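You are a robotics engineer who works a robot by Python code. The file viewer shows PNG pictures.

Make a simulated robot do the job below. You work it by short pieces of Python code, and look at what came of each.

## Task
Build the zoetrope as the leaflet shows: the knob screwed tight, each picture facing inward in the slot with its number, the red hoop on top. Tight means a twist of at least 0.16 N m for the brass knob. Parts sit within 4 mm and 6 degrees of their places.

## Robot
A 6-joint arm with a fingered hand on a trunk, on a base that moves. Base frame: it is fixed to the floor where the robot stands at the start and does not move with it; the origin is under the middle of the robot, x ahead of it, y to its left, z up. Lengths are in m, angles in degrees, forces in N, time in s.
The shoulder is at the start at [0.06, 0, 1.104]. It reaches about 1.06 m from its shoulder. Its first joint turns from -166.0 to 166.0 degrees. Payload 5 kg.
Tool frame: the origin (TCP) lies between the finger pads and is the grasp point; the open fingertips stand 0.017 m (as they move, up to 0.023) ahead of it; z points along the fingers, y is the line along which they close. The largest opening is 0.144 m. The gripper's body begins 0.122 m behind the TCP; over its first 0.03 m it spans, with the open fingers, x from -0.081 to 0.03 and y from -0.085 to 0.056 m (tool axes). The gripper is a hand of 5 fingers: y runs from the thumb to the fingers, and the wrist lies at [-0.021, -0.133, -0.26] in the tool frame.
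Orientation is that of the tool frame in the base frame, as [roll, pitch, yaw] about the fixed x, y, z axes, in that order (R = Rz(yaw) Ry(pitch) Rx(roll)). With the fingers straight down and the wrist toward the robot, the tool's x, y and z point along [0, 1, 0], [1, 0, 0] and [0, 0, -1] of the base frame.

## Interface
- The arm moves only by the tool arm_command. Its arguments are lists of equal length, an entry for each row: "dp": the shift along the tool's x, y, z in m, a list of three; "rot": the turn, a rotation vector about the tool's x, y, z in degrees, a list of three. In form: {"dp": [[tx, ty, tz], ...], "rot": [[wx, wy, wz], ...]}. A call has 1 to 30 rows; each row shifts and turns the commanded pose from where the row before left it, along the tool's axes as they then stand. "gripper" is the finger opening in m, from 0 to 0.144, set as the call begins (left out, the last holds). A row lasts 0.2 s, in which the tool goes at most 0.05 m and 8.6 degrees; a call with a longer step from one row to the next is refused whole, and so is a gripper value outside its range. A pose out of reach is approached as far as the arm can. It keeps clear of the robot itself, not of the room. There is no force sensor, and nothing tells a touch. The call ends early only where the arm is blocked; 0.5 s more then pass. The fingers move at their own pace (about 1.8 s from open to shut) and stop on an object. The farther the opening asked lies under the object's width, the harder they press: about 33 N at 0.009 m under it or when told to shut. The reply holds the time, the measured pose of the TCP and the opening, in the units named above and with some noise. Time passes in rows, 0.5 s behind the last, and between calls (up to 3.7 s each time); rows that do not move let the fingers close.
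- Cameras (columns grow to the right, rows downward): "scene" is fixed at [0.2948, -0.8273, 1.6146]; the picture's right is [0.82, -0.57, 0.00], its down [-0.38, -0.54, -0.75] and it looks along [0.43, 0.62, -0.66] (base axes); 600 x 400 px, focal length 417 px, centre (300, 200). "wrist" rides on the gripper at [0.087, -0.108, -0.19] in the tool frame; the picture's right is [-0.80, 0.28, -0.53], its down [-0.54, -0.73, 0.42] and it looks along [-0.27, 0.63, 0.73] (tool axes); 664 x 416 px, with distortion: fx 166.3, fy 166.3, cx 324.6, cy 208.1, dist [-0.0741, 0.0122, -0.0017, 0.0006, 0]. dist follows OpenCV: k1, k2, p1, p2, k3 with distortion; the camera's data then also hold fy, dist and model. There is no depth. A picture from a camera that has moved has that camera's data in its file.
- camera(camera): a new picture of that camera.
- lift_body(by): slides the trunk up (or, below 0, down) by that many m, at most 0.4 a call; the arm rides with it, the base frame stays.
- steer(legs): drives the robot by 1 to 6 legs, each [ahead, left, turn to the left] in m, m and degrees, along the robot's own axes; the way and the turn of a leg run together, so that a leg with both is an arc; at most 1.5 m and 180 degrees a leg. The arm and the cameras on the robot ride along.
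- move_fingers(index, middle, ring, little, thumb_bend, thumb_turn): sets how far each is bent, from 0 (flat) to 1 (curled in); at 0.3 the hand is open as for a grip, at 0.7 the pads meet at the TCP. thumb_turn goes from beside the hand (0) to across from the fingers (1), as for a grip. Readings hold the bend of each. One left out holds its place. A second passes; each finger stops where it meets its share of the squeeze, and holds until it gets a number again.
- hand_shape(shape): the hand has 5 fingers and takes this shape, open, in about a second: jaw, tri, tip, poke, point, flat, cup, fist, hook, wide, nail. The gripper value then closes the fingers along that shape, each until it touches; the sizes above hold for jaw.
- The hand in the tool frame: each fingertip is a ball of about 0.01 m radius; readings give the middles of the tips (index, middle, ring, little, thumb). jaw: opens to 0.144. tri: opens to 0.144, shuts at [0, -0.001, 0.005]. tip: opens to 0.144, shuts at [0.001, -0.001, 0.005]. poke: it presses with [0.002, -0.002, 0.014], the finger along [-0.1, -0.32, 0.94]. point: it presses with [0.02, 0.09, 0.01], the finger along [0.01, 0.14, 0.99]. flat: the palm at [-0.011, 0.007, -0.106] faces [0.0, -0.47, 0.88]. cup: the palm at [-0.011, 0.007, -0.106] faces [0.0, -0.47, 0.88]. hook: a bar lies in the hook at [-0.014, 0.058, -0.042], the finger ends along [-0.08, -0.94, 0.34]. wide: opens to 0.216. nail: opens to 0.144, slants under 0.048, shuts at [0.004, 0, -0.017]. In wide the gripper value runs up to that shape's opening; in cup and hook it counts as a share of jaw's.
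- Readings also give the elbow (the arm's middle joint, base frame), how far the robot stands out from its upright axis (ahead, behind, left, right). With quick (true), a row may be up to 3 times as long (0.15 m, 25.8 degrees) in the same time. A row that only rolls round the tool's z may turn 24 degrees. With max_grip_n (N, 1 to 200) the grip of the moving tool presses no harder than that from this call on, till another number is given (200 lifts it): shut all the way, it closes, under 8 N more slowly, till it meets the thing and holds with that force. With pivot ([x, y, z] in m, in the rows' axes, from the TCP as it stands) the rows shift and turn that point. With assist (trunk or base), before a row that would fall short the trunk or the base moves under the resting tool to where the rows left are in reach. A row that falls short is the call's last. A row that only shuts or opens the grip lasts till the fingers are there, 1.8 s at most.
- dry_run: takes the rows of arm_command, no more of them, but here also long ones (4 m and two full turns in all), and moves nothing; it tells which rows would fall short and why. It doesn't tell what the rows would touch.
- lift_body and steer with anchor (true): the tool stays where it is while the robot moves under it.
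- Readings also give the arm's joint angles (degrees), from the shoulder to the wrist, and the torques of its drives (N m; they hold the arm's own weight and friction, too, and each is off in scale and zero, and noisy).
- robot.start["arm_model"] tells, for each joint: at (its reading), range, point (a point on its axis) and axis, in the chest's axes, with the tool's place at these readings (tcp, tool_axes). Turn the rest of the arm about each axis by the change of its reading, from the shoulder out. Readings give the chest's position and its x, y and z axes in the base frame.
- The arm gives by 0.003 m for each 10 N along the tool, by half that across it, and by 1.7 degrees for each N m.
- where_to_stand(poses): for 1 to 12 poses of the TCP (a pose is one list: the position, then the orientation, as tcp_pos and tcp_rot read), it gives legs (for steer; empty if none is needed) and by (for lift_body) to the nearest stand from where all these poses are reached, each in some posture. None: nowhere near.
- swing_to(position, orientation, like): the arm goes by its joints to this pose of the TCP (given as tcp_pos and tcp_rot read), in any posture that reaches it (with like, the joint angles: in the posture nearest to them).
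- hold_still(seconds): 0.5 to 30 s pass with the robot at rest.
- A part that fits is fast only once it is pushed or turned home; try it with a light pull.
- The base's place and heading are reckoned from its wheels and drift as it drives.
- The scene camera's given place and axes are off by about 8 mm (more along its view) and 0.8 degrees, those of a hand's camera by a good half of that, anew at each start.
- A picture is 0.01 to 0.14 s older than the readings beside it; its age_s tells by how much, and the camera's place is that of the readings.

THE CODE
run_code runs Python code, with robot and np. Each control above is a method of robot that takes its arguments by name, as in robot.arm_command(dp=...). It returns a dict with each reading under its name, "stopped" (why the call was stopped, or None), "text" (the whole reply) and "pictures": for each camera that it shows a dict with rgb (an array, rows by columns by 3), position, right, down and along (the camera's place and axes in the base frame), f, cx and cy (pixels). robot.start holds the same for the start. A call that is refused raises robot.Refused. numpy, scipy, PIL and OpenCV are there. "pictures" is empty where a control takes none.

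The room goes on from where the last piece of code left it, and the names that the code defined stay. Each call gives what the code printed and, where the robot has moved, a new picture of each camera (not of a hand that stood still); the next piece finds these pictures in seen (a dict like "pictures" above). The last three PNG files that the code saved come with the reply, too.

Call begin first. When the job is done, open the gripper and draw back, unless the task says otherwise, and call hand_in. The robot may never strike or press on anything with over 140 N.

Request:
begin()

```text
The code runs in /workdir/runs/start0.
time: 0.0
tcp_pos: [0.2928, -0.4033, 1.1212]
tcp_rot: [-179.9, 0.0, 90.0]
finger_gap: 0.1436
shape: jaw
bend: [0.3, 0.3, 0.3, 0.3, 0.3, 0.97]
fingertips: [[0.0093, 0.081, 0.0049], [-0.0155, 0.0812, 0.0062], [-0.0395, 0.0827, -0.0001], [-0.061, 0.0798, -0.0257], [-0.0001, -0.0835, 0.003]]
joint angles: [76.8, -1.3, 0.0, 107.3, 15.2, 82.2, -113.0]
joint torques: [-2.03, -18.89, 0.21, -16.17, 2.39, 0.98, 0.15]
elbow: [0.068, -0.0314, 1.4585]
trunk travel left (down, up): [-0.513, 0.077]
robot x, y, heading: [0.0025, -0.0017, 0.2]
stands out: [0.4, 0.319, 0.319, 0.493]
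chest position: [0.0005, -0.0011, 1.1027]
chest axes: [[1.0, 0.0, 0.0], [0.0, 1.0, 0.0006], [0.0, -0.0006, 1.0]]
at 0 s; pictures: scene, wrist
```

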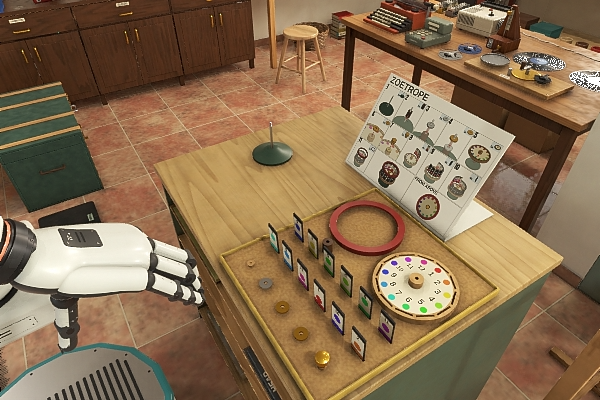

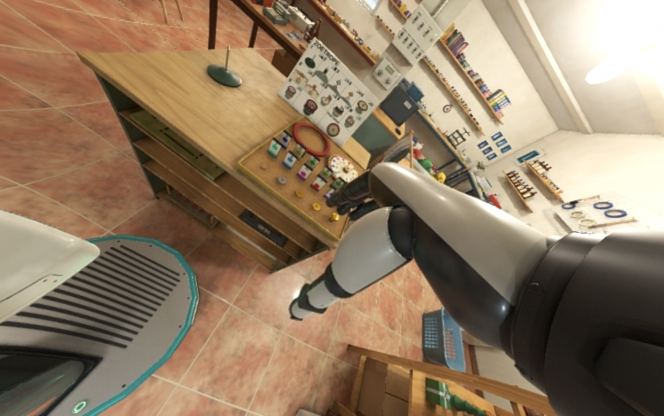

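```python
import os, cv2
from PIL import Image
print(robot.start.keys())
for k,v in robot.start.items():
    if k not in('pictures','text'): print(k,v)
for n,p in robot.start['pictures'].items():
    print(n,{k:v for k,v in p.items() if k!='rgb'})
def save(img,name,box=None,s=3):
    if box: img=img[box[1]:box[3],box[0]:box[2]]
    im=cv2.resize(img,None,fx=s,fy=s,interpolation=cv2.INTER_CUBIC)
    Image.fromarray(im).save(name)
sc=robot.start['pictures']['scene']['rgb']
save(sc,'a.png',(335,60,525,250),6)
save(sc,'b.png',(210,180,510,400),5)
```

```text
dict_keys(['stopped', 'text', 'time', 'tcp_pos', 'tcp_rot', 'finger_gap', 'shape', 'bend', 'fingertips', 'joint angles', 'joint torques', 'elbow', 'trunk travel left (down, up)', 'robot x, y, heading', 'stands out', 'chest position', 'chest axes', 'pictures', 'arm_model'])
stopped None
time 0.0
tcp_pos [0.2928, -0.4033, 1.1212]
tcp_rot [-179.9, 0.0, 90.0]
finger_gap 0.1436
shape jaw
bend [0.3, 0.3, 0.3, 0.3, 0.3, 0.97]
fingertips [[0.0093, 0.081, 0.0049], [-0.0155, 0.0812, 0.0062], [-0.0395, 0.0827, -0.0001], [-0.061, 0.0798, -0.0257], [-0.0001, -0.0835, 0.003]]
joint angles [76.8, -1.3, 0.0, 107.3, 15.2, 82.2, -113.0]
joint torques [-2.03, -18.89, 0.21, -16.17, 2.39, 0.98, 0.15]
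elbow [0.068, -0.0314, 1.4585]
trunk travel left (down, up) [-0.513, 0.077]
robot x, y, heading [0.0025, -0.0017, 0.2]
stands out [0.4, 0.319, 0.319, 0.493]
chest position [0.0005, -0.0011, 1.1027]
chest axes [[1.0, 0.0, 0.0], [0.0, 1.0, 0.0006], [0.0, -0.0006, 1.0]]
arm_model {'at': [76.85, -1.3, 0.0, 107.33, 15.2, 82.19, -113.05], 'range': [[-164.0, 164.0], [-84.0, 118.0], [0.0, 0.0], [2.0, 147.0], [-164.0, 164.0], [-164.0, 164.0], [-172.0, 172.0]], 'point': [[0.06, 0.0006, -0.1714], [0.06, 0.0007, 0.0002], [0.0595, 0.0031, 0.1063], [0.0671, -0.0294, 0.3548], [0.0983, -0.1628, 0.3562], [0.1593, -0.424, 0.2794], [0.2014, -0.424, 0.2235]], 'axis': [[0.0, -0.0006, -1.0], [0.9738, 0.2275, -0.0002], [0.0, 0.0, 0.0], [0.9738, 0.2275, -0.0002], [0.2187, -0.9361, -0.2756], [0.9374, -0.339, 0.0803], [0.6018, -0.0005, -0.7986]], 'slides': [False, False, False, False, False, False, False], 'tcp': [0.2926, -0.4028, 0.0191], 'tool_axes': [[0.0, 1.0, -0.0006], [1.0, 0.0, 0.0], [0.0, -0.0006, -1.0]]}
scene {'position': array([ 0.2948, -0.8273,  1.6146]), 'right': array([ 0.8191, -0.5736,  0.    ]), 'down': array([-0.3768, -0.538 , -0.7541]), 'along': array([ 0.4326,  0.6177, -0.6568]), 'f': 417.4, 'cx': 300.0, 'cy': 200.0, 'age_s': 0.039}
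wrist {'position': array([ 0.1854, -0.3176,  1.3118]), 'right': array([ 0.2818, -0.7966,  0.5348]), 'down': array([-0.7252, -0.5418, -0.4249]), 'along': array([ 0.6282, -0.2681, -0.7304]), 'f': 166.3, 'cx': 324.6, 'cy': 208.1, 'fy': 166.3, 'dist': array([-0.0741,  0.0122, -0.0017,  0.0006,  0.    ]), 'model': 'radial', 'age_s': 0.05}
at 0 s; pictures: a.png, b.png
```

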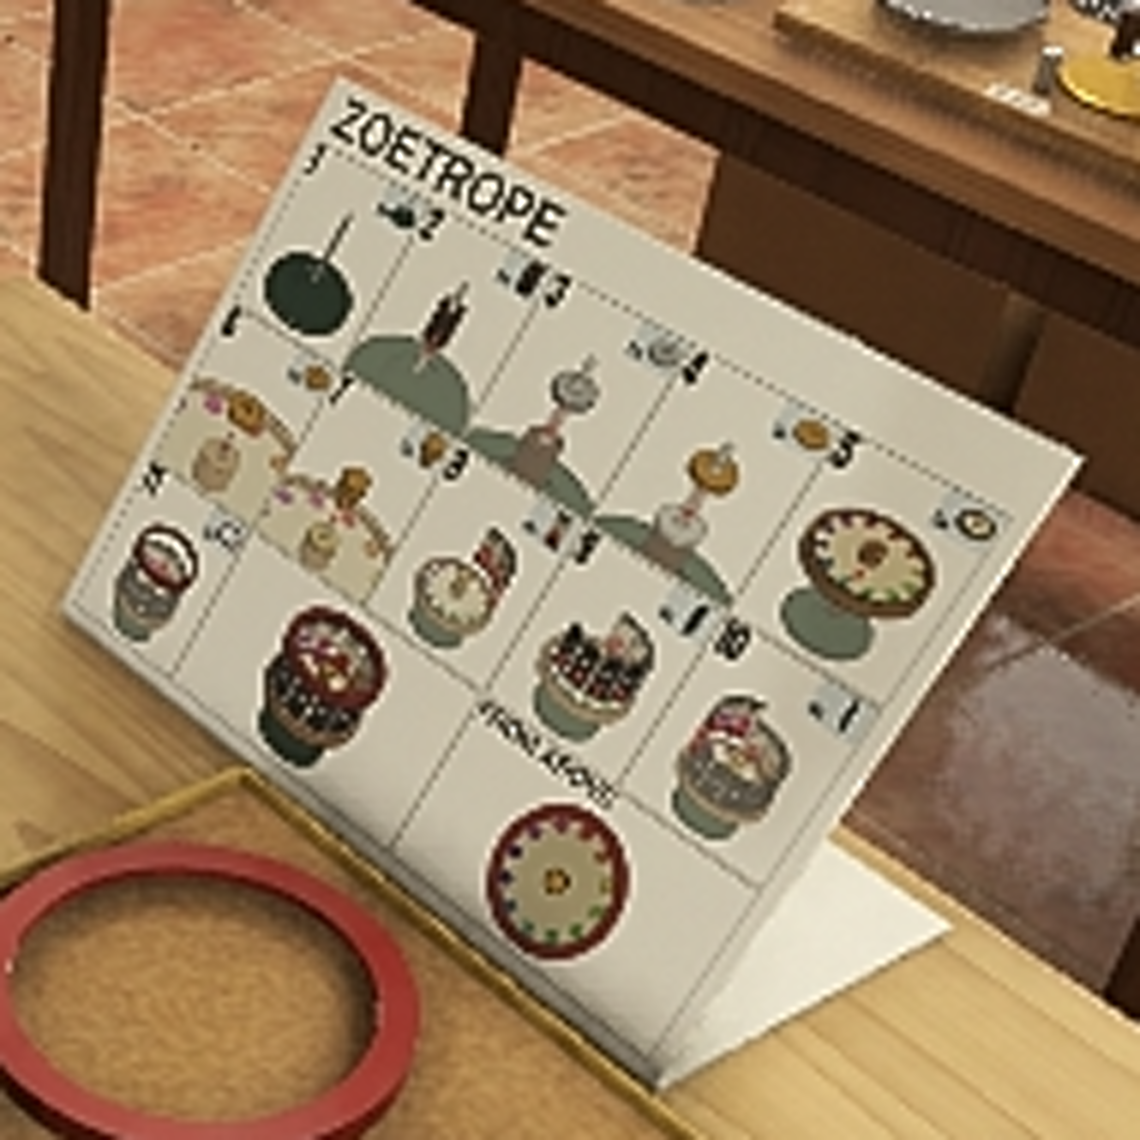

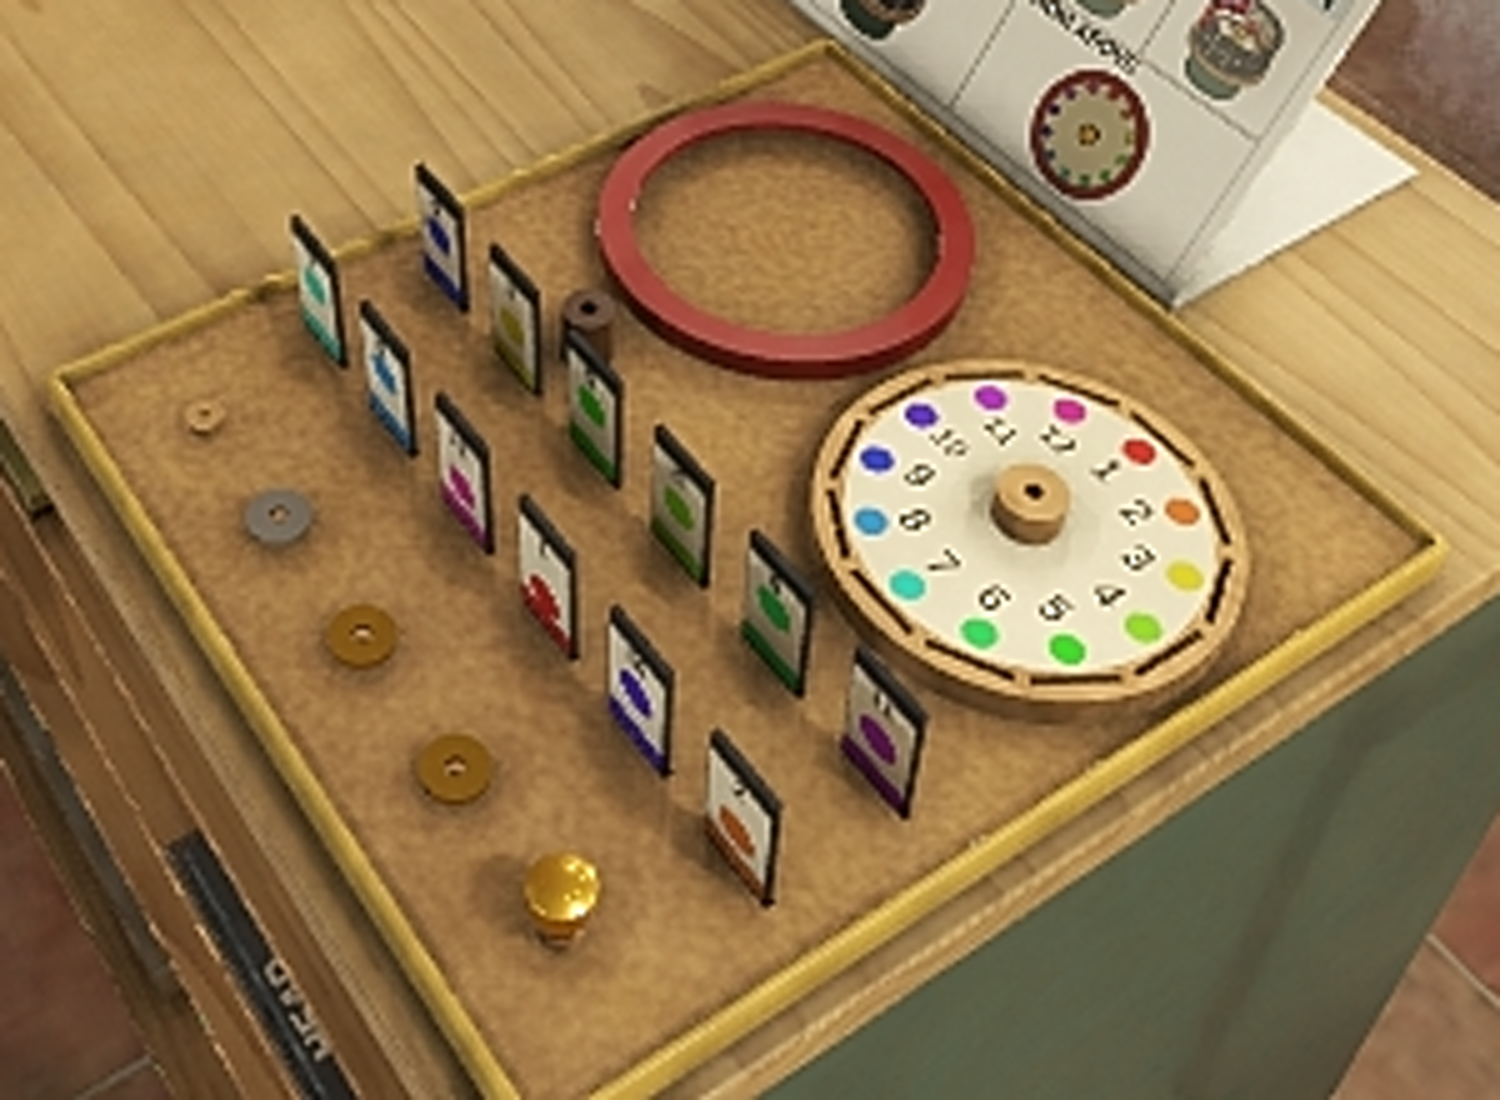

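```python
import time
from scipy.spatial.transform import Rotation as Rot
from scipy.optimize import least_squares
np.set_printoptions(precision=4,suppress=True,linewidth=160)
def camR(p): return np.array([p['right'],p['down'],p['along']])
def proj(p,X):
    X=np.atleast_2d(np.array(X,float)); c=(X-p['position'])@camR(p).T
    x=c[:,0]/c[:,2]; y=c[:,1]/c[:,2]
    if 'dist' in p:
        k1,k2,p1,p2,k3=p['dist']; r2=x*x+y*y; g=1+k1*r2+k2*r2**2+k3*r2**3
        x,y=x*g+2*p1*x*y+p2*(r2+2*x*x), y*g+p1*(r2+2*y*y)+2*p2*x*y
    return np.stack([p['f']*x+p['cx'],p.get('fy',p['f'])*y+p['cy']],1)
def ray(p,uv):
    uv=np.atleast_2d(np.array(uv,float))
    xd=(uv[:,0]-p['cx'])/p['f']; yd=(uv[:,1]-p['cy'])/p.get('fy',p['f'])
    x,y=xd.copy(),yd.copy()
    if 'dist' in p:
        k1,k2,p1,p2,k3=p['dist']
        for i in range(40):
            r2=x*x+y*y; g=1+k1*r2+k2*r2**2+k3*r2**3
            x,y=(xd-2*p1*x*y-p2*(r2+2*x*x))/g,(yd-p1*(r2+2*y*y)-2*p2*x*y)/g
    d=np.stack([x,y,np.ones_like(x)],1)@camR(p)
    return d/np.linalg.norm(d,axis=1,keepdims=True)
def onz(p,uv,z):
    d=ray(p,uv); t=(z-p['position'][2])/d[:,2]; return p['position']+d*t[:,None]
def tri(obs):
    A=np.zeros((3,3));b=np.zeros(3)
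    for p,uv in obs:
        d=ray(p,uv)[0];M=np.eye(3)-np.outer(d,d);A+=M;b+=M@p['position']
    X=np.linalg.solve(A,b)
    return X,[np.round(proj(p,X)[0]-uv,1).tolist() for p,uv in obs]
S0=robot.start['pictures']['scene'];W0=robot.start['pictures']['wrist']
save(W0['rgb'],'a.png',(190,30,400,260),5)
print(tri([(S0,(271,122)),(W0,(229,46))]))
print(tri([(S0,(221,256)),(W0,(238,164))]))
print(tri([(S0,(322,357)),(W0,(334,216))]))
print(tri([(S0,(154,165)),(W0,(76,52))]))
```

```text
(array([0.8524, 0.1213, 0.9724]), [[-0.2, -0.9], [0.2, 1.0]])
(array([ 0.5264, -0.1646,  0.8511]), [[0.4, -1.5], [0.0, 1.2]])
(array([ 0.5577, -0.524 ,  0.8729]), [[-0.1, 0.3], [0.0, -0.2]])
(array([0.5222, 0.2789, 0.8659]), [[-0.9, -3.1], [5.2, 6.1]])
at 0 s; pictures: a.png
```

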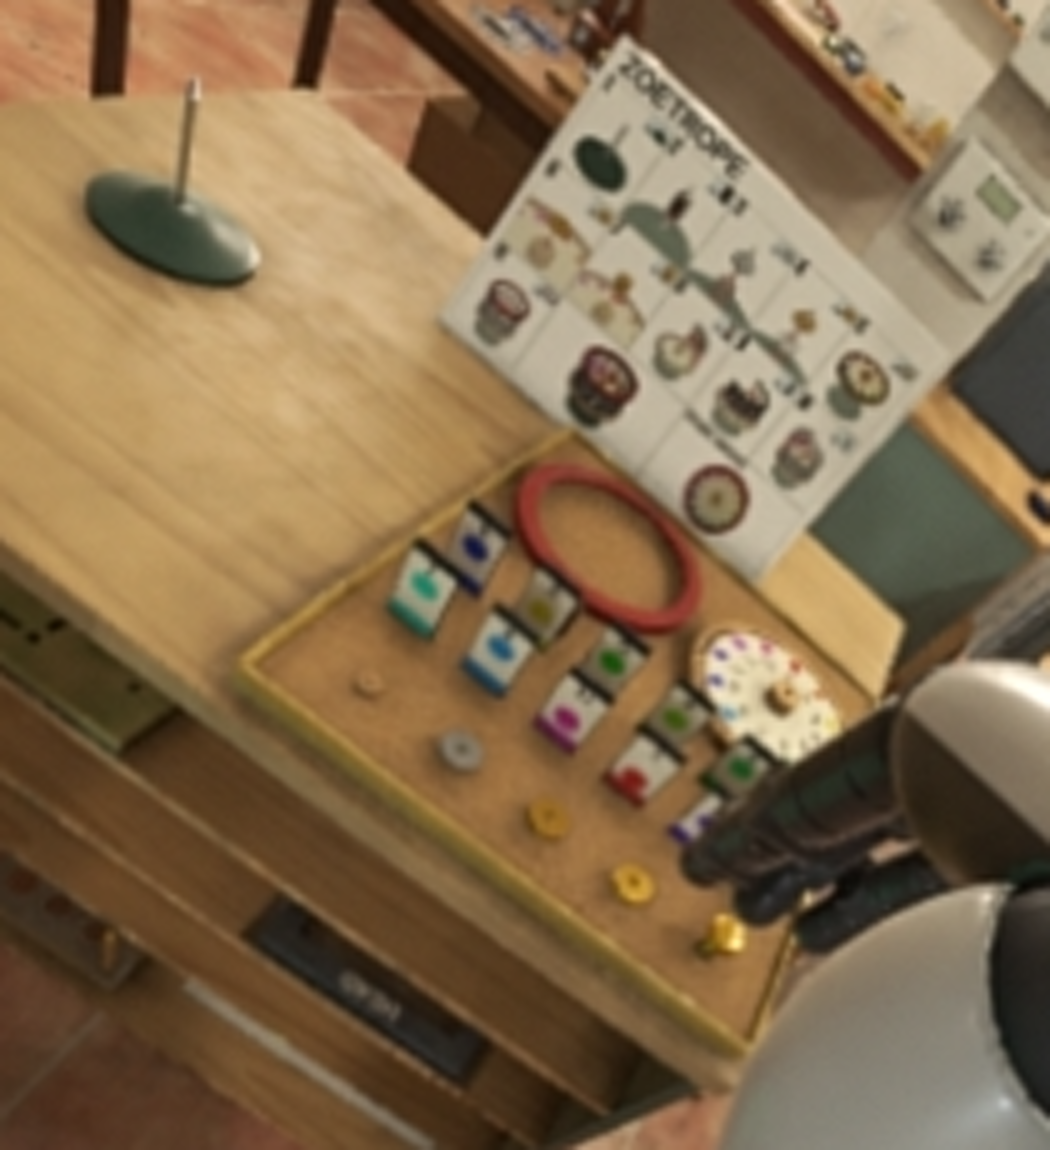

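```python
AM=robot.start['arm_model']
AP=np.array(AM['point']);AA=np.array(AM['axis']);AT=np.array(AM['at']);RNG=np.array(AM['range'])
print(AM['tool_axes'])
def fk(q):
    R=np.eye(3);t=np.zeros(3);el=None
    for i in range(7):
        if i==2: continue
        a=AA[i]/np.linalg.norm(AA[i])
        Ri=Rot.from_rotvec(a*np.radians(q[i]-AT[i])).as_matrix()
        t=t+R@(AP[i]-Ri@AP[i]);R=R@Ri
    return R@np.array(AM['tcp'])+t, R@np.array(AM['tool_axes']).T
def Rrpy(r): return Rot.from_euler('xyz',r,degrees=True).as_matrix()
def rpy(R): return Rot.from_matrix(R).as_euler('xyz',degrees=True)
def Rdown(yaw): return Rrpy([180,0,yaw])
IDX=[0,1,3,4,5,6]
def ik(p,R,q0,chest):
    def f(x):
        q=np.zeros(7);q[IDX]=x;pp,RR=fk(q)
        return np.r_[pp+chest-p,0.3*Rot.from_matrix(RR@R.T).as_rotvec()]
    s=least_squares(f,np.clip(np.array(q0)[IDX],RNG[IDX,0]+1e-3,RNG[IDX,1]-1e-3),bounds=(RNG[IDX,0],RNG[IDX,1]),x_scale=50)
    q=np.zeros(7);q[IDX]=s.x
    return q,np.linalg.norm(s.fun)
for ch in [np.array([0.1,-0.12,1.10]),np.array([0.15,-0.1,1.1])]:
    print('chest',ch)
    for p in [(0.85,0.12,1.0),(0.56,-0.25,0.86),(0.56,-0.52,0.87),(0.83,-0.49,0.88)]:
        print(p)
        for sgn in (1,-1):
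            q=np.array([0,20,0,80,0,60,0.])
            for d in range(0,181,30):
                q,e=ik(np.array(p),Rdown(90+sgn*d),q,ch)
                print('  ',90+sgn*d,q.round(0),round(e,3))
rs=[robot.hold_still(seconds=0.5) for i in range(6)]
for r in rs: print(r['tcp_pos'],r['tcp_rot'],r['robot x, y, heading'],r['chest position'],r['joint angles'],r['joint torques'])
```

```text
[[0.0, 1.0, -0.0006], [1.0, 0.0, 0.0], [0.0, -0.0006, -1.0]]
chest [ 0.1  -0.12  1.1 ]
(0.85, 0.12, 1.0)
   90 [-21.  29.   0.  85. -33.  39.  27.] 0.0
   120 [-15.  30.   0.  83.   8.  37. -37.] 0.0
   150 [-10.  38.   0.  70.  20.  60. -84.] 0.0
   180 [  -8.   53.    0.   45.    9.   94. -116.] 0.0
   210 [ -10.   72.    0.   12.  -12.  131. -151.] 0.026
   240 [ -14.   63.    0.   27.  -20.  130. -172.] 0.082
   270 [ -23.   50.    0.   51.  -25.  108. -172.] 0.18
   90 [-21.  29.   0.  85. -33.  39.  27.] 0.0
   60 [-27.  35.   0.  76. -56.  63.  59.] 0.0
   30 [-30.  47.   0.  55. -67.  96.  68.] 0.0
   0 [-29.  72.   0.  12. -92. 145.  53.] 0.01
   -30 [-27.  70.   0.  14. -98. 164.  64.] 0.054
   -60 [-22.  67.   0.  20. -81. 164.  95.] 0.083
   -90 [-17.  68.   0.  17. -62. 164. 127.] 0.086
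(0.56, -0.25, 0.86)
   90 [  30.    4.    0.  145.   91.   20. -126.] 0.0
   120 [  36.   11.    0.  135.   55.   43. -134.] 0.0
   150 [  36.   19.    0.  123.   31.   63. -148.] 0.0
   180 [  32.   27.    0.  111.   11.   80. -165.] 0.0
   210 [  22.   30.    0.  105.   -7.   87. -172.] 0.043
   240 [   9.   28.    0.  110.  -21.   81. -172.] 0.108
   270 [  -1.   25.    0.  122.  -37.   69. -172.] 0.153
   90 [  30.    4.    0.  145.   91.   20. -126.] 0.0
   60 [ 17.   2.   0. 147.  67. -10. -51.] 0.008
   30 [  5.   5.   0. 144. 113. -36. -48.] 0.0
   0 [ -0.  13.   0. 133. 142. -57. -33.] 0.0
   -30 [  1.  21.   0. 122. 164. -74. -16.] 0.005
   -60 [  4.  23.   0. 124. 164. -69.   5.] 0.088
   -90 [  7.  23.   0. 128. 164. -58.  26.] 0.163
(0.56, -0.52, 0.87)
   90 [  58.   26.    0.  111.   47.   43. -115.] 0.0
   120 [  59.   35.    0.   96.   27.   68. -135.] 0.0
   150 [  56.   44.    0.   81.    7.   92. -158.] 0.0
   180 [  49.   48.    0.   73.  -11.  103. -172.] 0.042
   210 [  39.   42.    0.   84.  -23.   91. -172.] 0.129
   240 [  29.   36.    0.  101.  -39.   74. -172.] 0.188
   270 [  26.   32.    0.  118.  -63.   56. -172.] 0.208
   90 [  58.   26.    0.  111.   47.   43. -115.] 0.0
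   60 [ 52.  19.   0. 121.  66.  16. -92.] 0.0
   30 [ 43.  18.   0. 124. 110. -12. -90.] 0.0
   0 [ 35.  21.   0. 118. 128. -39. -64.] 0.0
   -30 [ 31.  29.   0. 106. 150. -65. -43.] 0.0
   -60 [ 31.  35.   0.  97. 164. -80. -19.] 0.032
   -90 [ 33.  35.   0. 102. 164. -76.   5.] 0.117
(0.83, -0.49, 0.88)
   90 [ 36.  48.   0.  72.  27.  41. -73.] 0.0
   120 [  39.   60.    0.   49.   19.   73. -106.] 0.0
   150 [  39.   81.    0.   12.    1.  110. -135.] 0.021
   180 [  36.   80.    0.   12.  -14.  126. -168.] 0.065
   210 [  29.   68.    0.   33.  -20.  111. -172.] 0.137
   240 [  20.   56.    0.   59.  -32.   88. -172.] 0.219
   270 [  14.   47.    0.   85.  -53.   64. -172.] 0.263
   90 [ 36.  48.   0.  72.  27.  41. -73.] 0.0
   60 [31. 43.  0. 81. -4. 23. -7.] 0.0
   30 [ 24.  44.   0.  78. -50.  38.  55.] 0.0
   0 [ 20.  53.   0.  63. -60.  68.  73.] 0.0
   -30 [ 19.  72.   0.  29. -70. 107.  71.] 0.0
   -60 [ 20.  80.   0.  12. -79. 133.  76.] 0.043
   -90 [ 23.  80.   0.  12. -75. 145.  94.] 0.08
chest [ 0.15 -0.1   1.1 ]
(0.85, 0.12, 1.0)
   90 [-21.  21.   0.  97. -35.  34.  32.] 0.0
   120 [-14.  22.   0.  95.  12.  33. -39.] 0.0
   150 [ -9.  29.   0.  84.  24.  56. -88.] 0.0
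   180 [  -7.   41.    0.   65.   14.   86. -119.] 0.0
   210 [  -9.   58.    0.   36.   -8.  123. -152.] 0.0
   240 [ -14.   56.    0.   40.  -19.  127. -172.] 0.063
   270 [ -23.   44.    0.   61.  -26.  107. -172.] 0.165
   90 [-21.  21.   0.  97. -35.  34.  32.] 0.0
   60 [-27.  26.   0.  89. -57.  59.  64.] 0.0
   30 [-30.  37.   0.  73. -65.  89.  76.] 0.0
   0 [-30.  51.   0.  48. -75. 123.  77.] 0.0
   -30 [-27.  64.   0.  25. -97. 164.  66.] 0.018
   -60 [-22.  62.   0.  30. -80. 164.  96.] 0.049
   -90 [-17.  63.   0.  26. -62. 164. 126.] 0.051
(0.56, -0.25, 0.86)
   90 [  39.    1.    0.  147.   76.   26. -122.] 0.014
   120 [  44.    8.    0.  140.   51.   47. -139.] 0.0
   150 [  43.   16.    0.  128.   28.   65. -153.] 0.0
   180 [  37.   23.    0.  117.    8.   80. -169.] 0.0
   210 [  25.   25.    0.  113.   -8.   84. -172.] 0.053
   240 [  12.   24.    0.  118.  -22.   78. -172.] 0.111
   270 [   1.   22.    0.  129.  -38.   65. -172.] 0.149
   90 [  39.    1.    0.  147.   76.   26. -122.] 0.014
   60 [  25.   -0.    0.  147.  116.   -4. -110.] 0.037
   30 [ 10.   1.   0. 147. 116. -34. -56.] 0.02
   0 [  3.   6.   0. 142. 138. -54. -33.] 0.0
   -30 [  4.  15.   0. 130. 161. -71. -17.] 0.0
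   -60 [  8.  19.   0. 130. 164. -68.   3.] 0.071
   -90 [ 12.  20.   0. 133. 164. -58.  22.] 0.146
(0.56, -0.52, 0.87)
   90 [  64.   25.    0.  112.   45.   47. -120.] 0.0
   120 [  64.   34.    0.   98.   24.   71. -140.] 0.0
   150 [  61.   42.    0.   83.    4.   93. -162.] 0.0
   180 [  53.   44.    0.   78.  -13.   99. -172.] 0.056
   210 [  42.   39.    0.   89.  -25.   88. -172.] 0.137
   240 [  33.   34.    0.  107.  -42.   70. -172.] 0.189
   270 [  31.   30.    0.  123.  -67.   53. -172.] 0.202
   90 [  64.   25.    0.  112.   45.   47. -120.] 0.0
   60 [  59.   18.    0.  123.   67.   21. -101.] 0.0
   30 [ 50.  15.   0. 127. 102.  -7. -90.] 0.0
   0 [ 41.  18.   0. 123. 122. -34. -65.] 0.0
   -30 [ 36.  25.   0. 112. 146. -60. -45.] 0.0
   -60 [ 36.  33.   0. 100. 164. -79. -23.] 0.014
   -90 [ 38.  33.   0. 104. 164. -76.   1.] 0.1
(0.83, -0.49, 0.88)
   90 [ 40.  43.   0.  79.  32.  41. -82.] 0.0
   120 [  43.   55.    0.   60.   22.   71. -112.] 0.0
   150 [  42.   81.    0.   12.   -3.  117. -140.] 0.003
   180 [  39.   79.    0.   14.  -17.  130. -172.] 0.046
   210 [  31.   63.    0.   42.  -21.  108. -172.] 0.135
   240 [  22.   52.    0.   67.  -34.   86. -172.] 0.215
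   270 [  17.   44.    0.   91.  -56.   62. -172.] 0.255
   90 [ 40.  43.   0.  79.  32.  41. -82.] 0.0
   60 [ 35.  38.   0.  89.   5.  19. -18.] 0.0
   30 [ 28.  39.   0.  87. -51.  32.  58.] 0.0
   0 [ 23.  46.   0.  76. -61.  61.  77.] 0.0
   -30 [ 22.  58.   0.  53. -65.  93.  82.] 0.0
   -60 [ 23.  81.   0.  12. -82. 137.  71.] 0.014
   -90 [ 26.  80.   0.  12. -81. 152.  86.] 0.053
[0.2928, -0.4032, 1.1212] [-179.9, 0.0, 90.0] [0.0025, -0.0017, 0.2] [0.0005, -0.0011, 1.1027] [76.8, -1.3, 0.0, 107.3, 15.2, 82.2, -113.0] [-1.93, -19.18, -0.19, -16.14, 2.36, 0.87, 0.14]
[0.2928, -0.4033, 1.1212] [-179.9, 0.0, 90.0] [0.0025, -0.0017, 0.2] [0.0005, -0.0011, 1.1027] [76.8, -1.3, 0.0, 107.3, 15.2, 82.2, -113.0] [-2.25, -19.18, -0.27, -15.98, 2.36, 0.95, 0.16]
[0.2928, -0.4033, 1.1212] [-179.9, 0.0, 90.0] [0.0025, -0.0017, 0.2] [0.0005, -0.0011, 1.1027] [76.8, -1.3, 0.0, 107.3, 15.2, 82.2, -113.0] [-2.5, -18.77, 0.04, -16.13, 2.41, 0.89, 0.12]
[0.2928, -0.4033, 1.1212] [-179.9, 0.0, 90.0] [0.0025, -0.0017, 0.2] [0.0005, -0.0011, 1.1027] [76.8, -1.3, 0.0, 107.3, 15.2, 82.2, -113.0] [-2.01, -19.02, -0.21, -15.66, 2.38, 0.92, 0.09]
[0.2928, -0.4033, 1.1212] [-179.9, 0.0, 90.0] [0.0025, -0.0017, 0.2] [0.0005, -0.0011, 1.1027] [76.8, -1.3, 0.0, 107.3, 15.2, 82.2, -113.0] [-2.21, -18.66, -0.38, -15.9, 2.4, 0.94, 0.16]
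[0.2928, -0.4033, 1.1212] [-179.9, 0.0, 90.0] [0.0025, -0.0017, 0.2] [0.0005, -0.0011, 1.1027] [76.8, -1.3, 0.0, 107.3, 15.2, 82.2, -113.0] [-2.55, -19.01, -0.26, -16.14, 2.33, 0.91, 0.11]
at 3 s; pictures: scene, wrist
```

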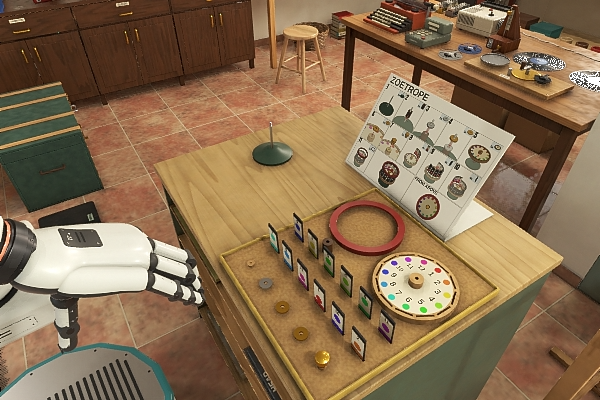

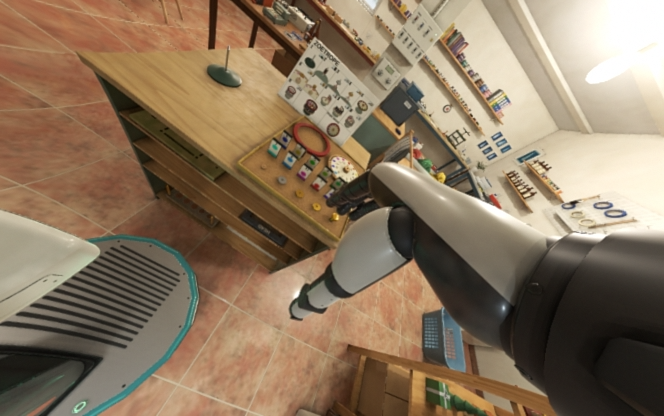

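```python
print(onz(W0,[(197,295)],0.15),onz(W0,[(197,295)],0.25), onz(W0,[(270,270),(157,197)],0.0))
r=robot.steer(legs=[[0.13,-0.07,0]])
print(r['text'])
```

```text
[[ 0.1778 -0.2499  0.15  ]] [[ 0.1784 -0.2557  0.25  ]] [[ 0.5014 -0.5712  0.    ]
 [ 0.5667  0.3324  0.    ]]
time: 4.7
tcp_pos: [0.4205, -0.4741, 1.1212]
tcp_rot: [-179.9, -0.1, 90.0]
finger_gap: 0.1438
shape: jaw
bend: [0.3, 0.3, 0.3, 0.3, 0.3, 0.97]
fingertips: [[0.0093, 0.081, 0.0049], [-0.0155, 0.0812, 0.0062], [-0.0395, 0.0827, -0.0001], [-0.061, 0.0798, -0.0257], [-0.0001, -0.0835, 0.003]]
joint angles: [76.8, -1.2, 0.0, 107.3, 15.2, 82.2, -113.0]
joint torques: [-2.39, -18.45, -0.29, -15.89, 2.36, 0.9, 0.14]
elbow: [0.1977, -0.102, 1.4549]
trunk travel left (down, up): [-0.513, 0.077]
robot x, y, heading: [0.1301, -0.0655, -0.0]
stands out: [0.4, 0.319, 0.319, 0.493]
chest position: [0.1289, -0.0706, 1.1037]
chest axes: [[1.0, -0.0001, -0.0001], [0.0001, 1.0, 0.0007], [0.0001, -0.0007, 1.0]]
at 5 s; pictures: scene, wrist
```

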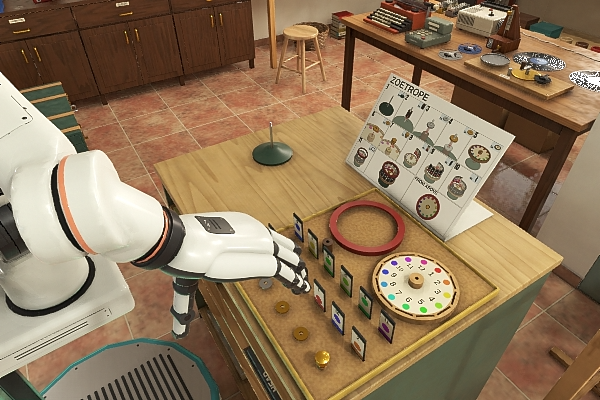

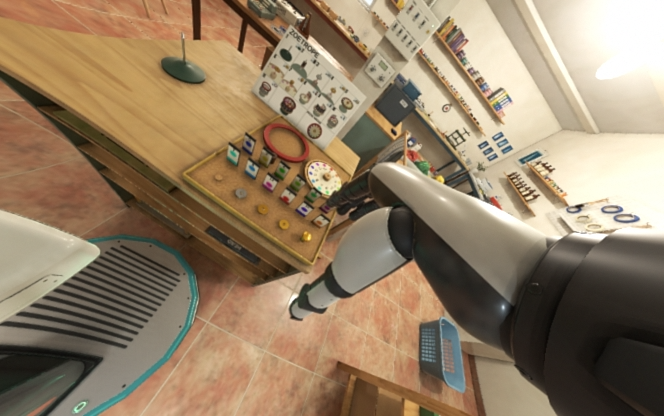

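```python
import pickle
class St: pass
C=St(); C.p=np.array(r['tcp_pos']); C.R=Rrpy(r['tcp_rot']); C.last=r
LOG={}
def pose(r=None):
    r=r or C.last
    return np.array(r['tcp_pos']),Rrpy(r['tcp_rot'])
def sync():
    C.p,C.R=pose()
def rows_to(p0,R0,p1,R1,step,rstep,nmin=1):
    rv=Rot.from_matrix(R0.T@R1).as_rotvec()
    n=max(nmin,int(np.ceil(np.linalg.norm(p1-p0)/step-1e-9)),int(np.ceil(np.degrees(np.linalg.norm(rv))/rstep-1e-9)))
    dp=[];ro=[];R=R0.copy()
    for i in range(n):
        dp.append((R.T@((p1-p0)/n)).tolist());ro.append(np.degrees(rv/n).tolist())
        R=R@Rot.from_rotvec(rv/n).as_matrix()
    return dp,ro
def brief(r=None):
    r=r or C.last
    p,R=pose(r)
    print('t',r['time'],'tcp',r['tcp_pos'],r['tcp_rot'],'err mm',((p-C.p)*1000).round(1),'deg',np.degrees(Rot.from_matrix(R@C.R.T).as_rotvec()).round(2),'gap',r['finger_gap'],'q',r['joint angles'],'STOP '+str(r['stopped']) if r['stopped'] else '')
def move(p=None,R=None,step=0.03,rstep=6,v=True,nmin=1,hold=0,**kw):
    p=C.p.copy() if p is None else np.array(p,float)
    R=C.R.copy() if R is None else (Rdown(R) if np.isscalar(R) else R)
    dp,ro=rows_to(C.p,C.R,p,R,step,rstep,nmin)
    dp+=[[0,0,0]]*hold;ro+=[[0,0,0]]*hold
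    for i in range(0,len(dp),30):
        r=robot.arm_command(dp=dp[i:i+30],rot=ro[i:i+30],**kw);C.last=r
        if r['stopped']:
            print('STOPPED',r['text']);sync();raise RuntimeError('stopped')
    C.p,C.R=p,R
    if v: brief()
    return r
def rel(dx=0,dy=0,dz=0,**kw): return move(C.p+np.array([dx,dy,dz]),**kw)
def dry(p,R):
    R=Rdown(R) if np.isscalar(R) else R
    dp,ro=rows_to(C.p,C.R,np.array(p,float),R,0.06,12)
    return robot.dry_run(dp=dp,rot=ro)['text']
def snap(name=None,cam='wrist',n=1):
    ims=[]
    for i in range(n):
        r=robot.camera(camera=cam);p=dict(r['pictures'][cam]);ims.append(p['rgb'].astype(np.float32))
    p['rgb']=np.clip(np.mean(ims,0)+0.5,0,255).astype(np.uint8)
    rr=r if 'tcp_pos' in r else C.last
    p['tp'],p['tR']=pose(rr);p['cam']=cam;p['tips']=np.array(rr['fingertips'])
    if name: LOG[name]=p
    return p
r=robot.camera(camera='wrist');print(r['text'],r.keys())
print(onz(S0,[(345,162),(444,241),(493,214)],0.845))
print(tri([(S0,(391,72.5)),(W0,(315,37.5))]),tri([(S0,(515.5,136)),(W0,(380.5,102))]))
print(dry([0.6,-0.25,1.12],90))
```

```text
taken dict_keys(['stopped', 'text', 'taken', 'pictures'])
[[ 1.0213 -0.0359  0.845 ]
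 [ 1.0089 -0.4409  0.845 ]
 [ 1.196  -0.45    0.845 ]]
(array([ 1.1464, -0.0585,  1.1117]), [[0.2, 1.1], [0.0, -1.0]]) (array([ 1.1308, -0.4605,  1.1116]), [[0.1, 3.6], [0.4, -1.8]])
every row is in reach
fingertips at the last pose, as now bent (base frame): [[0.682, -0.24, 1.116], [0.683, -0.265, 1.115], [0.684, -0.288, 1.121], [0.681, -0.31, 1.147], [0.518, -0.249, 1.118]]
at 5 s; pictures: scene, wrist
```

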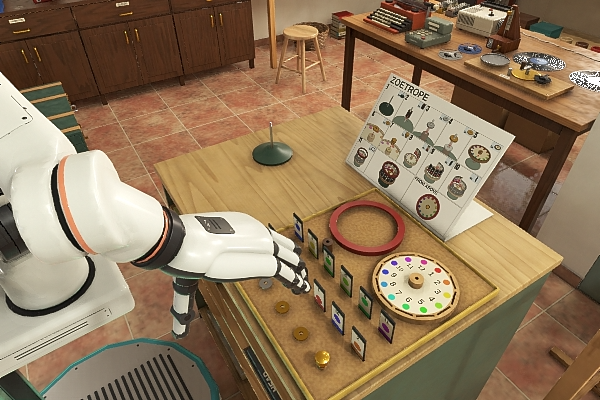

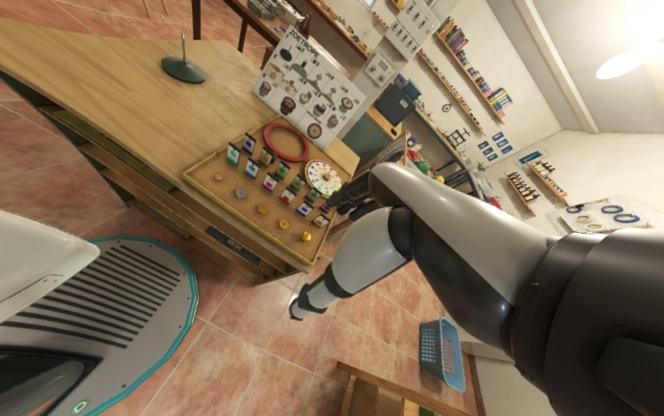

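```python
move([0.62,-0.33,1.10],90)
ims=[]
for sh in ['tip','tri','nail']:
    r=robot.hand_shape(shape=sh);C.last=r
    print(sh,r['bend'],r['fingertips'],r['finger_gap'])
    for g in [0.06,0.04,0.02,0.0]:
        r=move(gripper=g,hold=6,v=False,max_grip_n=10)
        print('  ',g,r['finger_gap'],r['bend'],r['fingertips'])
        if g==0.02:
            a=snap(cam='scene')['rgb'];b=snap()['rgb']
            u,v=proj(S0,C.p)[0].astype(int)
            ims.append(np.vstack([cv2.resize(a[v-100:v+40,u-90:u+50],(500,500),interpolation=cv2.INTER_CUBIC),cv2.resize(b[150:290,270:410],(500,500),interpolation=cv2.INTER_CUBIC)]))
save(np.hstack(ims),'a.png',s=1)
```

```text
t 7.1 tcp [0.6211, -0.3277, 1.0996] [-179.8, 0.0, 90.0] err mm [ 1.1  2.3 -0.4] deg [0.  0.2 0. ] gap 0.1438 q [43.0, -4.9, 0.0, 114.0, 19.1, 55.3, -75.8] 
tip [0.31, 0.92, 0.94, 0.93, 0.31, 0.97] [[0.0006, 0.0805, 0.0047], [-0.013, -0.0051, -0.065], [-0.0365, -0.0097, -0.0757], [-0.0516, -0.0134, -0.08], [-0.0001, -0.0835, 0.003]] 0.1358
   0.06 0.0604 [0.53, 0.93, 0.95, 0.96, 0.53, 1.0] [[-0.0001, 0.0401, 0.0063], [-0.013, -0.005, -0.0671], [-0.0365, -0.01, -0.0791], [-0.0521, -0.0119, -0.088], [0.0, -0.0422, 0.0031]]
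   0.04 0.0413 [0.58, 0.93, 0.95, 0.96, 0.58, 1.0] [[0.0003, 0.0303, 0.0067], [-0.0118, -0.0055, -0.0659], [-0.0354, -0.01, -0.0794], [-0.0512, -0.0123, -0.0883], [-0.0002, -0.0314, 0.0042]]
   0.02 0.0206 [0.64, 0.93, 0.95, 0.96, 0.65, 1.0] [[0.0005, 0.0202, 0.0046], [-0.0115, -0.0048, -0.0657], [-0.0354, -0.01, -0.0794], [-0.0515, -0.0124, -0.0876], [0.0002, -0.0217, 0.0038]]
   0.0 0.0 [0.7, 1.0, 1.0, 1.0, 0.7, 1.0] [[0.0021, 0.0062, 0.0055], [-0.0123, -0.0033, -0.0831], [-0.0358, -0.008, -0.0933], [-0.0518, -0.0084, -0.1], [-0.0002, -0.0095, 0.0038]]
tri [0.34, 0.36, 0.96, 0.97, 0.33, 0.98] [[0.0118, 0.0708, 0.008], [-0.0133, 0.0714, 0.0056], [-0.0343, -0.0097, -0.0809], [-0.052, -0.0114, -0.0901], [-0.0003, -0.0793, 0.0039]] 0.1316
   0.06 0.0593 [0.53, 0.53, 0.95, 0.96, 0.54, 1.0] [[0.0119, 0.0394, 0.0065], [-0.0128, 0.0404, 0.0046], [-0.0367, -0.0103, -0.0776], [-0.0522, -0.0123, -0.0883], [0.0006, -0.0409, 0.0038]]
   0.04 0.0403 [0.59, 0.59, 0.95, 0.96, 0.59, 1.0] [[0.0124, 0.0307, 0.006], [-0.0122, 0.0291, 0.0054], [-0.035, -0.011, -0.0784], [-0.0503, -0.0126, -0.089], [0.0002, -0.031, 0.004]]
   0.02 0.0183 [0.64, 0.65, 0.95, 0.96, 0.65, 1.0] [[0.0126, 0.02, 0.0065], [-0.0119, 0.0198, 0.0053], [-0.0349, -0.0105, -0.0796], [-0.0513, -0.0123, -0.0882], [-0.0001, -0.0208, 0.0043]]
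   0.0 0.0004 [0.7, 0.71, 1.0, 1.0, 0.7, 1.0] [[0.0122, 0.0051, 0.0063], [-0.0132, 0.0064, 0.005], [-0.0366, -0.0072, -0.0934], [-0.052, -0.0082, -0.1002], [-0.0002, -0.007, 0.0039]]
nail [0.31, 0.91, 0.97, 0.98, 0.32, 0.97] [[0.0017, 0.0794, 0.0048], [-0.0135, -0.0067, -0.0634], [-0.035, -0.0089, -0.083], [-0.0517, -0.0103, -0.0913], [-0.0001, -0.0775, 0.0042]] 0.1364
   0.06 0.0599 [0.57, 0.93, 0.95, 0.96, 0.48, 1.0] [[-0.0003, 0.0396, -0.0045], [-0.0121, -0.006, -0.0667], [-0.0351, -0.0102, -0.0779], [-0.0509, -0.0123, -0.0882], [-0.0002, -0.0409, -0.0069]]
   0.04 0.0404 [0.7, 0.93, 0.95, 0.96, 0.48, 1.0] [[0.0033, 0.0302, -0.0167], [-0.0121, -0.006, -0.0667], [-0.0351, -0.0097, -0.0797], [-0.0509, -0.0123, -0.0882], [0.0026, -0.0328, -0.0192]]
   0.02 0.0207 [0.72, 0.93, 0.95, 0.96, 0.5, 1.0] [[0.0043, 0.0209, -0.0156], [-0.0127, -0.0051, -0.0672], [-0.0354, -0.0102, -0.0781], [-0.0518, -0.0117, -0.0879], [0.0028, -0.0221, -0.0171]]
   0.0 0.0002 [0.75, 1.0, 1.0, 1.0, 0.57, 1.0] [[0.0051, 0.0049, -0.0161], [-0.0117, -0.0031, -0.083], [-0.0352, -0.006, -0.0937], [-0.0522, -0.0062, -0.1], [0.0041, -0.0104, -0.0177]]
at 40 s; pictures: scene, wrist, a.png
```

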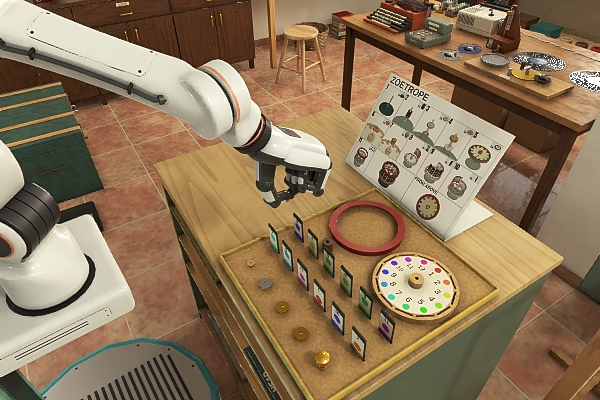

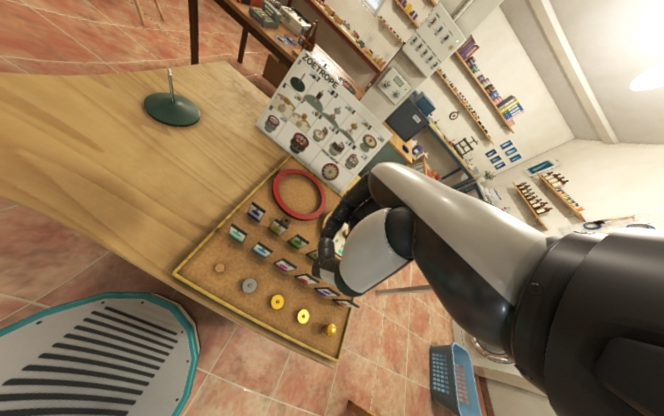

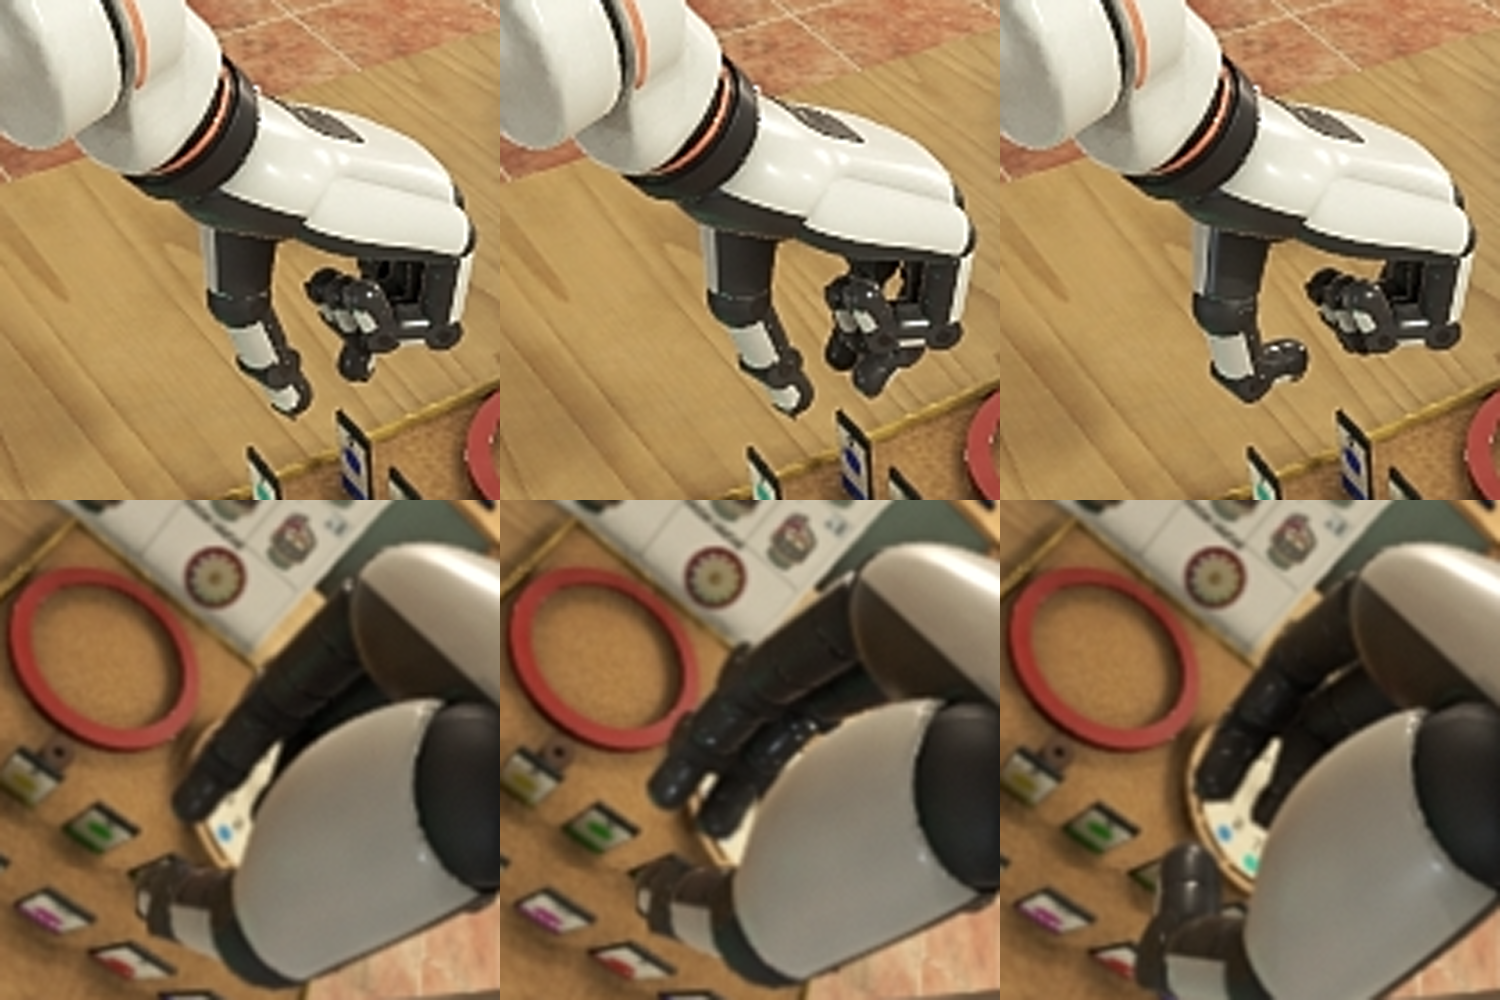

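```python
r=robot.hand_shape(shape='tip');C.last=r
move(gripper=0.02,hold=4)
snap('c0')
move([0.78,-0.28,1.04],60);snap('c1')
move([0.90,-0.25,0.96],45);snap('L1',n=4)
move([0.90,-0.40,0.96],45);snap('L2',n=4)
def rect(p,O,U,V,w,h,res):
    # plane patch, origin O top-left
    a,b=np.meshgrid(np.arange(int(w/res))*res,np.arange(int(h/res))*res)
    X=np.array(O)+a[...,None]*np.array(U)+b[...,None]*np.array(V)
    uv=proj(p,X.reshape(-1,3)).reshape(a.shape+(2,)).astype(np.float32)
    return cv2.remap(p['rgb'],uv[...,0],uv[...,1],cv2.INTER_CUBIC)
V=np.array([-0.125,0,-0.267]);V/=np.linalg.norm(V)
save(rect(LOG['L1'],[1.15,-0.02,1.13],[0,-1,0],V,0.47,0.34,0.0003),'a.png',s=1)
save(rect(LOG['L2'],[1.15,-0.02,1.13],[0,-1,0],V,0.47,0.34,0.0003),'b.png',s=1)
```

```text
t 44.2 tcp [0.6211, -0.3278, 1.0995] [-179.9, 0.0, 90.0] err mm [ 1.1  2.2 -0.5] deg [0.  0.1 0. ] gap 0.0216 q [43.1, -4.9, 0.0, 114.1, 19.3, 55.3, -76.0] 
t 46.6 tcp [0.7803, -0.2795, 1.0429] [179.9, 0.0, 60.1] err mm [0.3 0.5 2.9] deg [-0.05 -0.09  0.1 ] gap 0.0216 q [19.1, 10.6, 0.0, 104.5, -22.2, 33.5, 12.2] 
t 48.0 tcp [0.9014, -0.25, 0.9593] [-179.8, 0.2, 44.9] err mm [ 1.4  0.  -0.7] deg [ 0.    0.28 -0.1 ] gap 0.0216 q [9.5, 33.7, 0.0, 83.6, -46.8, 42.8, 48.6] 
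t 50.1 tcp [0.9026, -0.4006, 0.9624] [-180.0, 0.0, 44.9] err mm [ 2.6 -0.6  2.4] deg [ 0.   0.  -0.1] gap 0.0216 q [22.6, 40.5, 0.0, 72.4, -34.2, 40.1, 27.8]
at 50 s; pictures: scene, wrist, a.png, b.png
```

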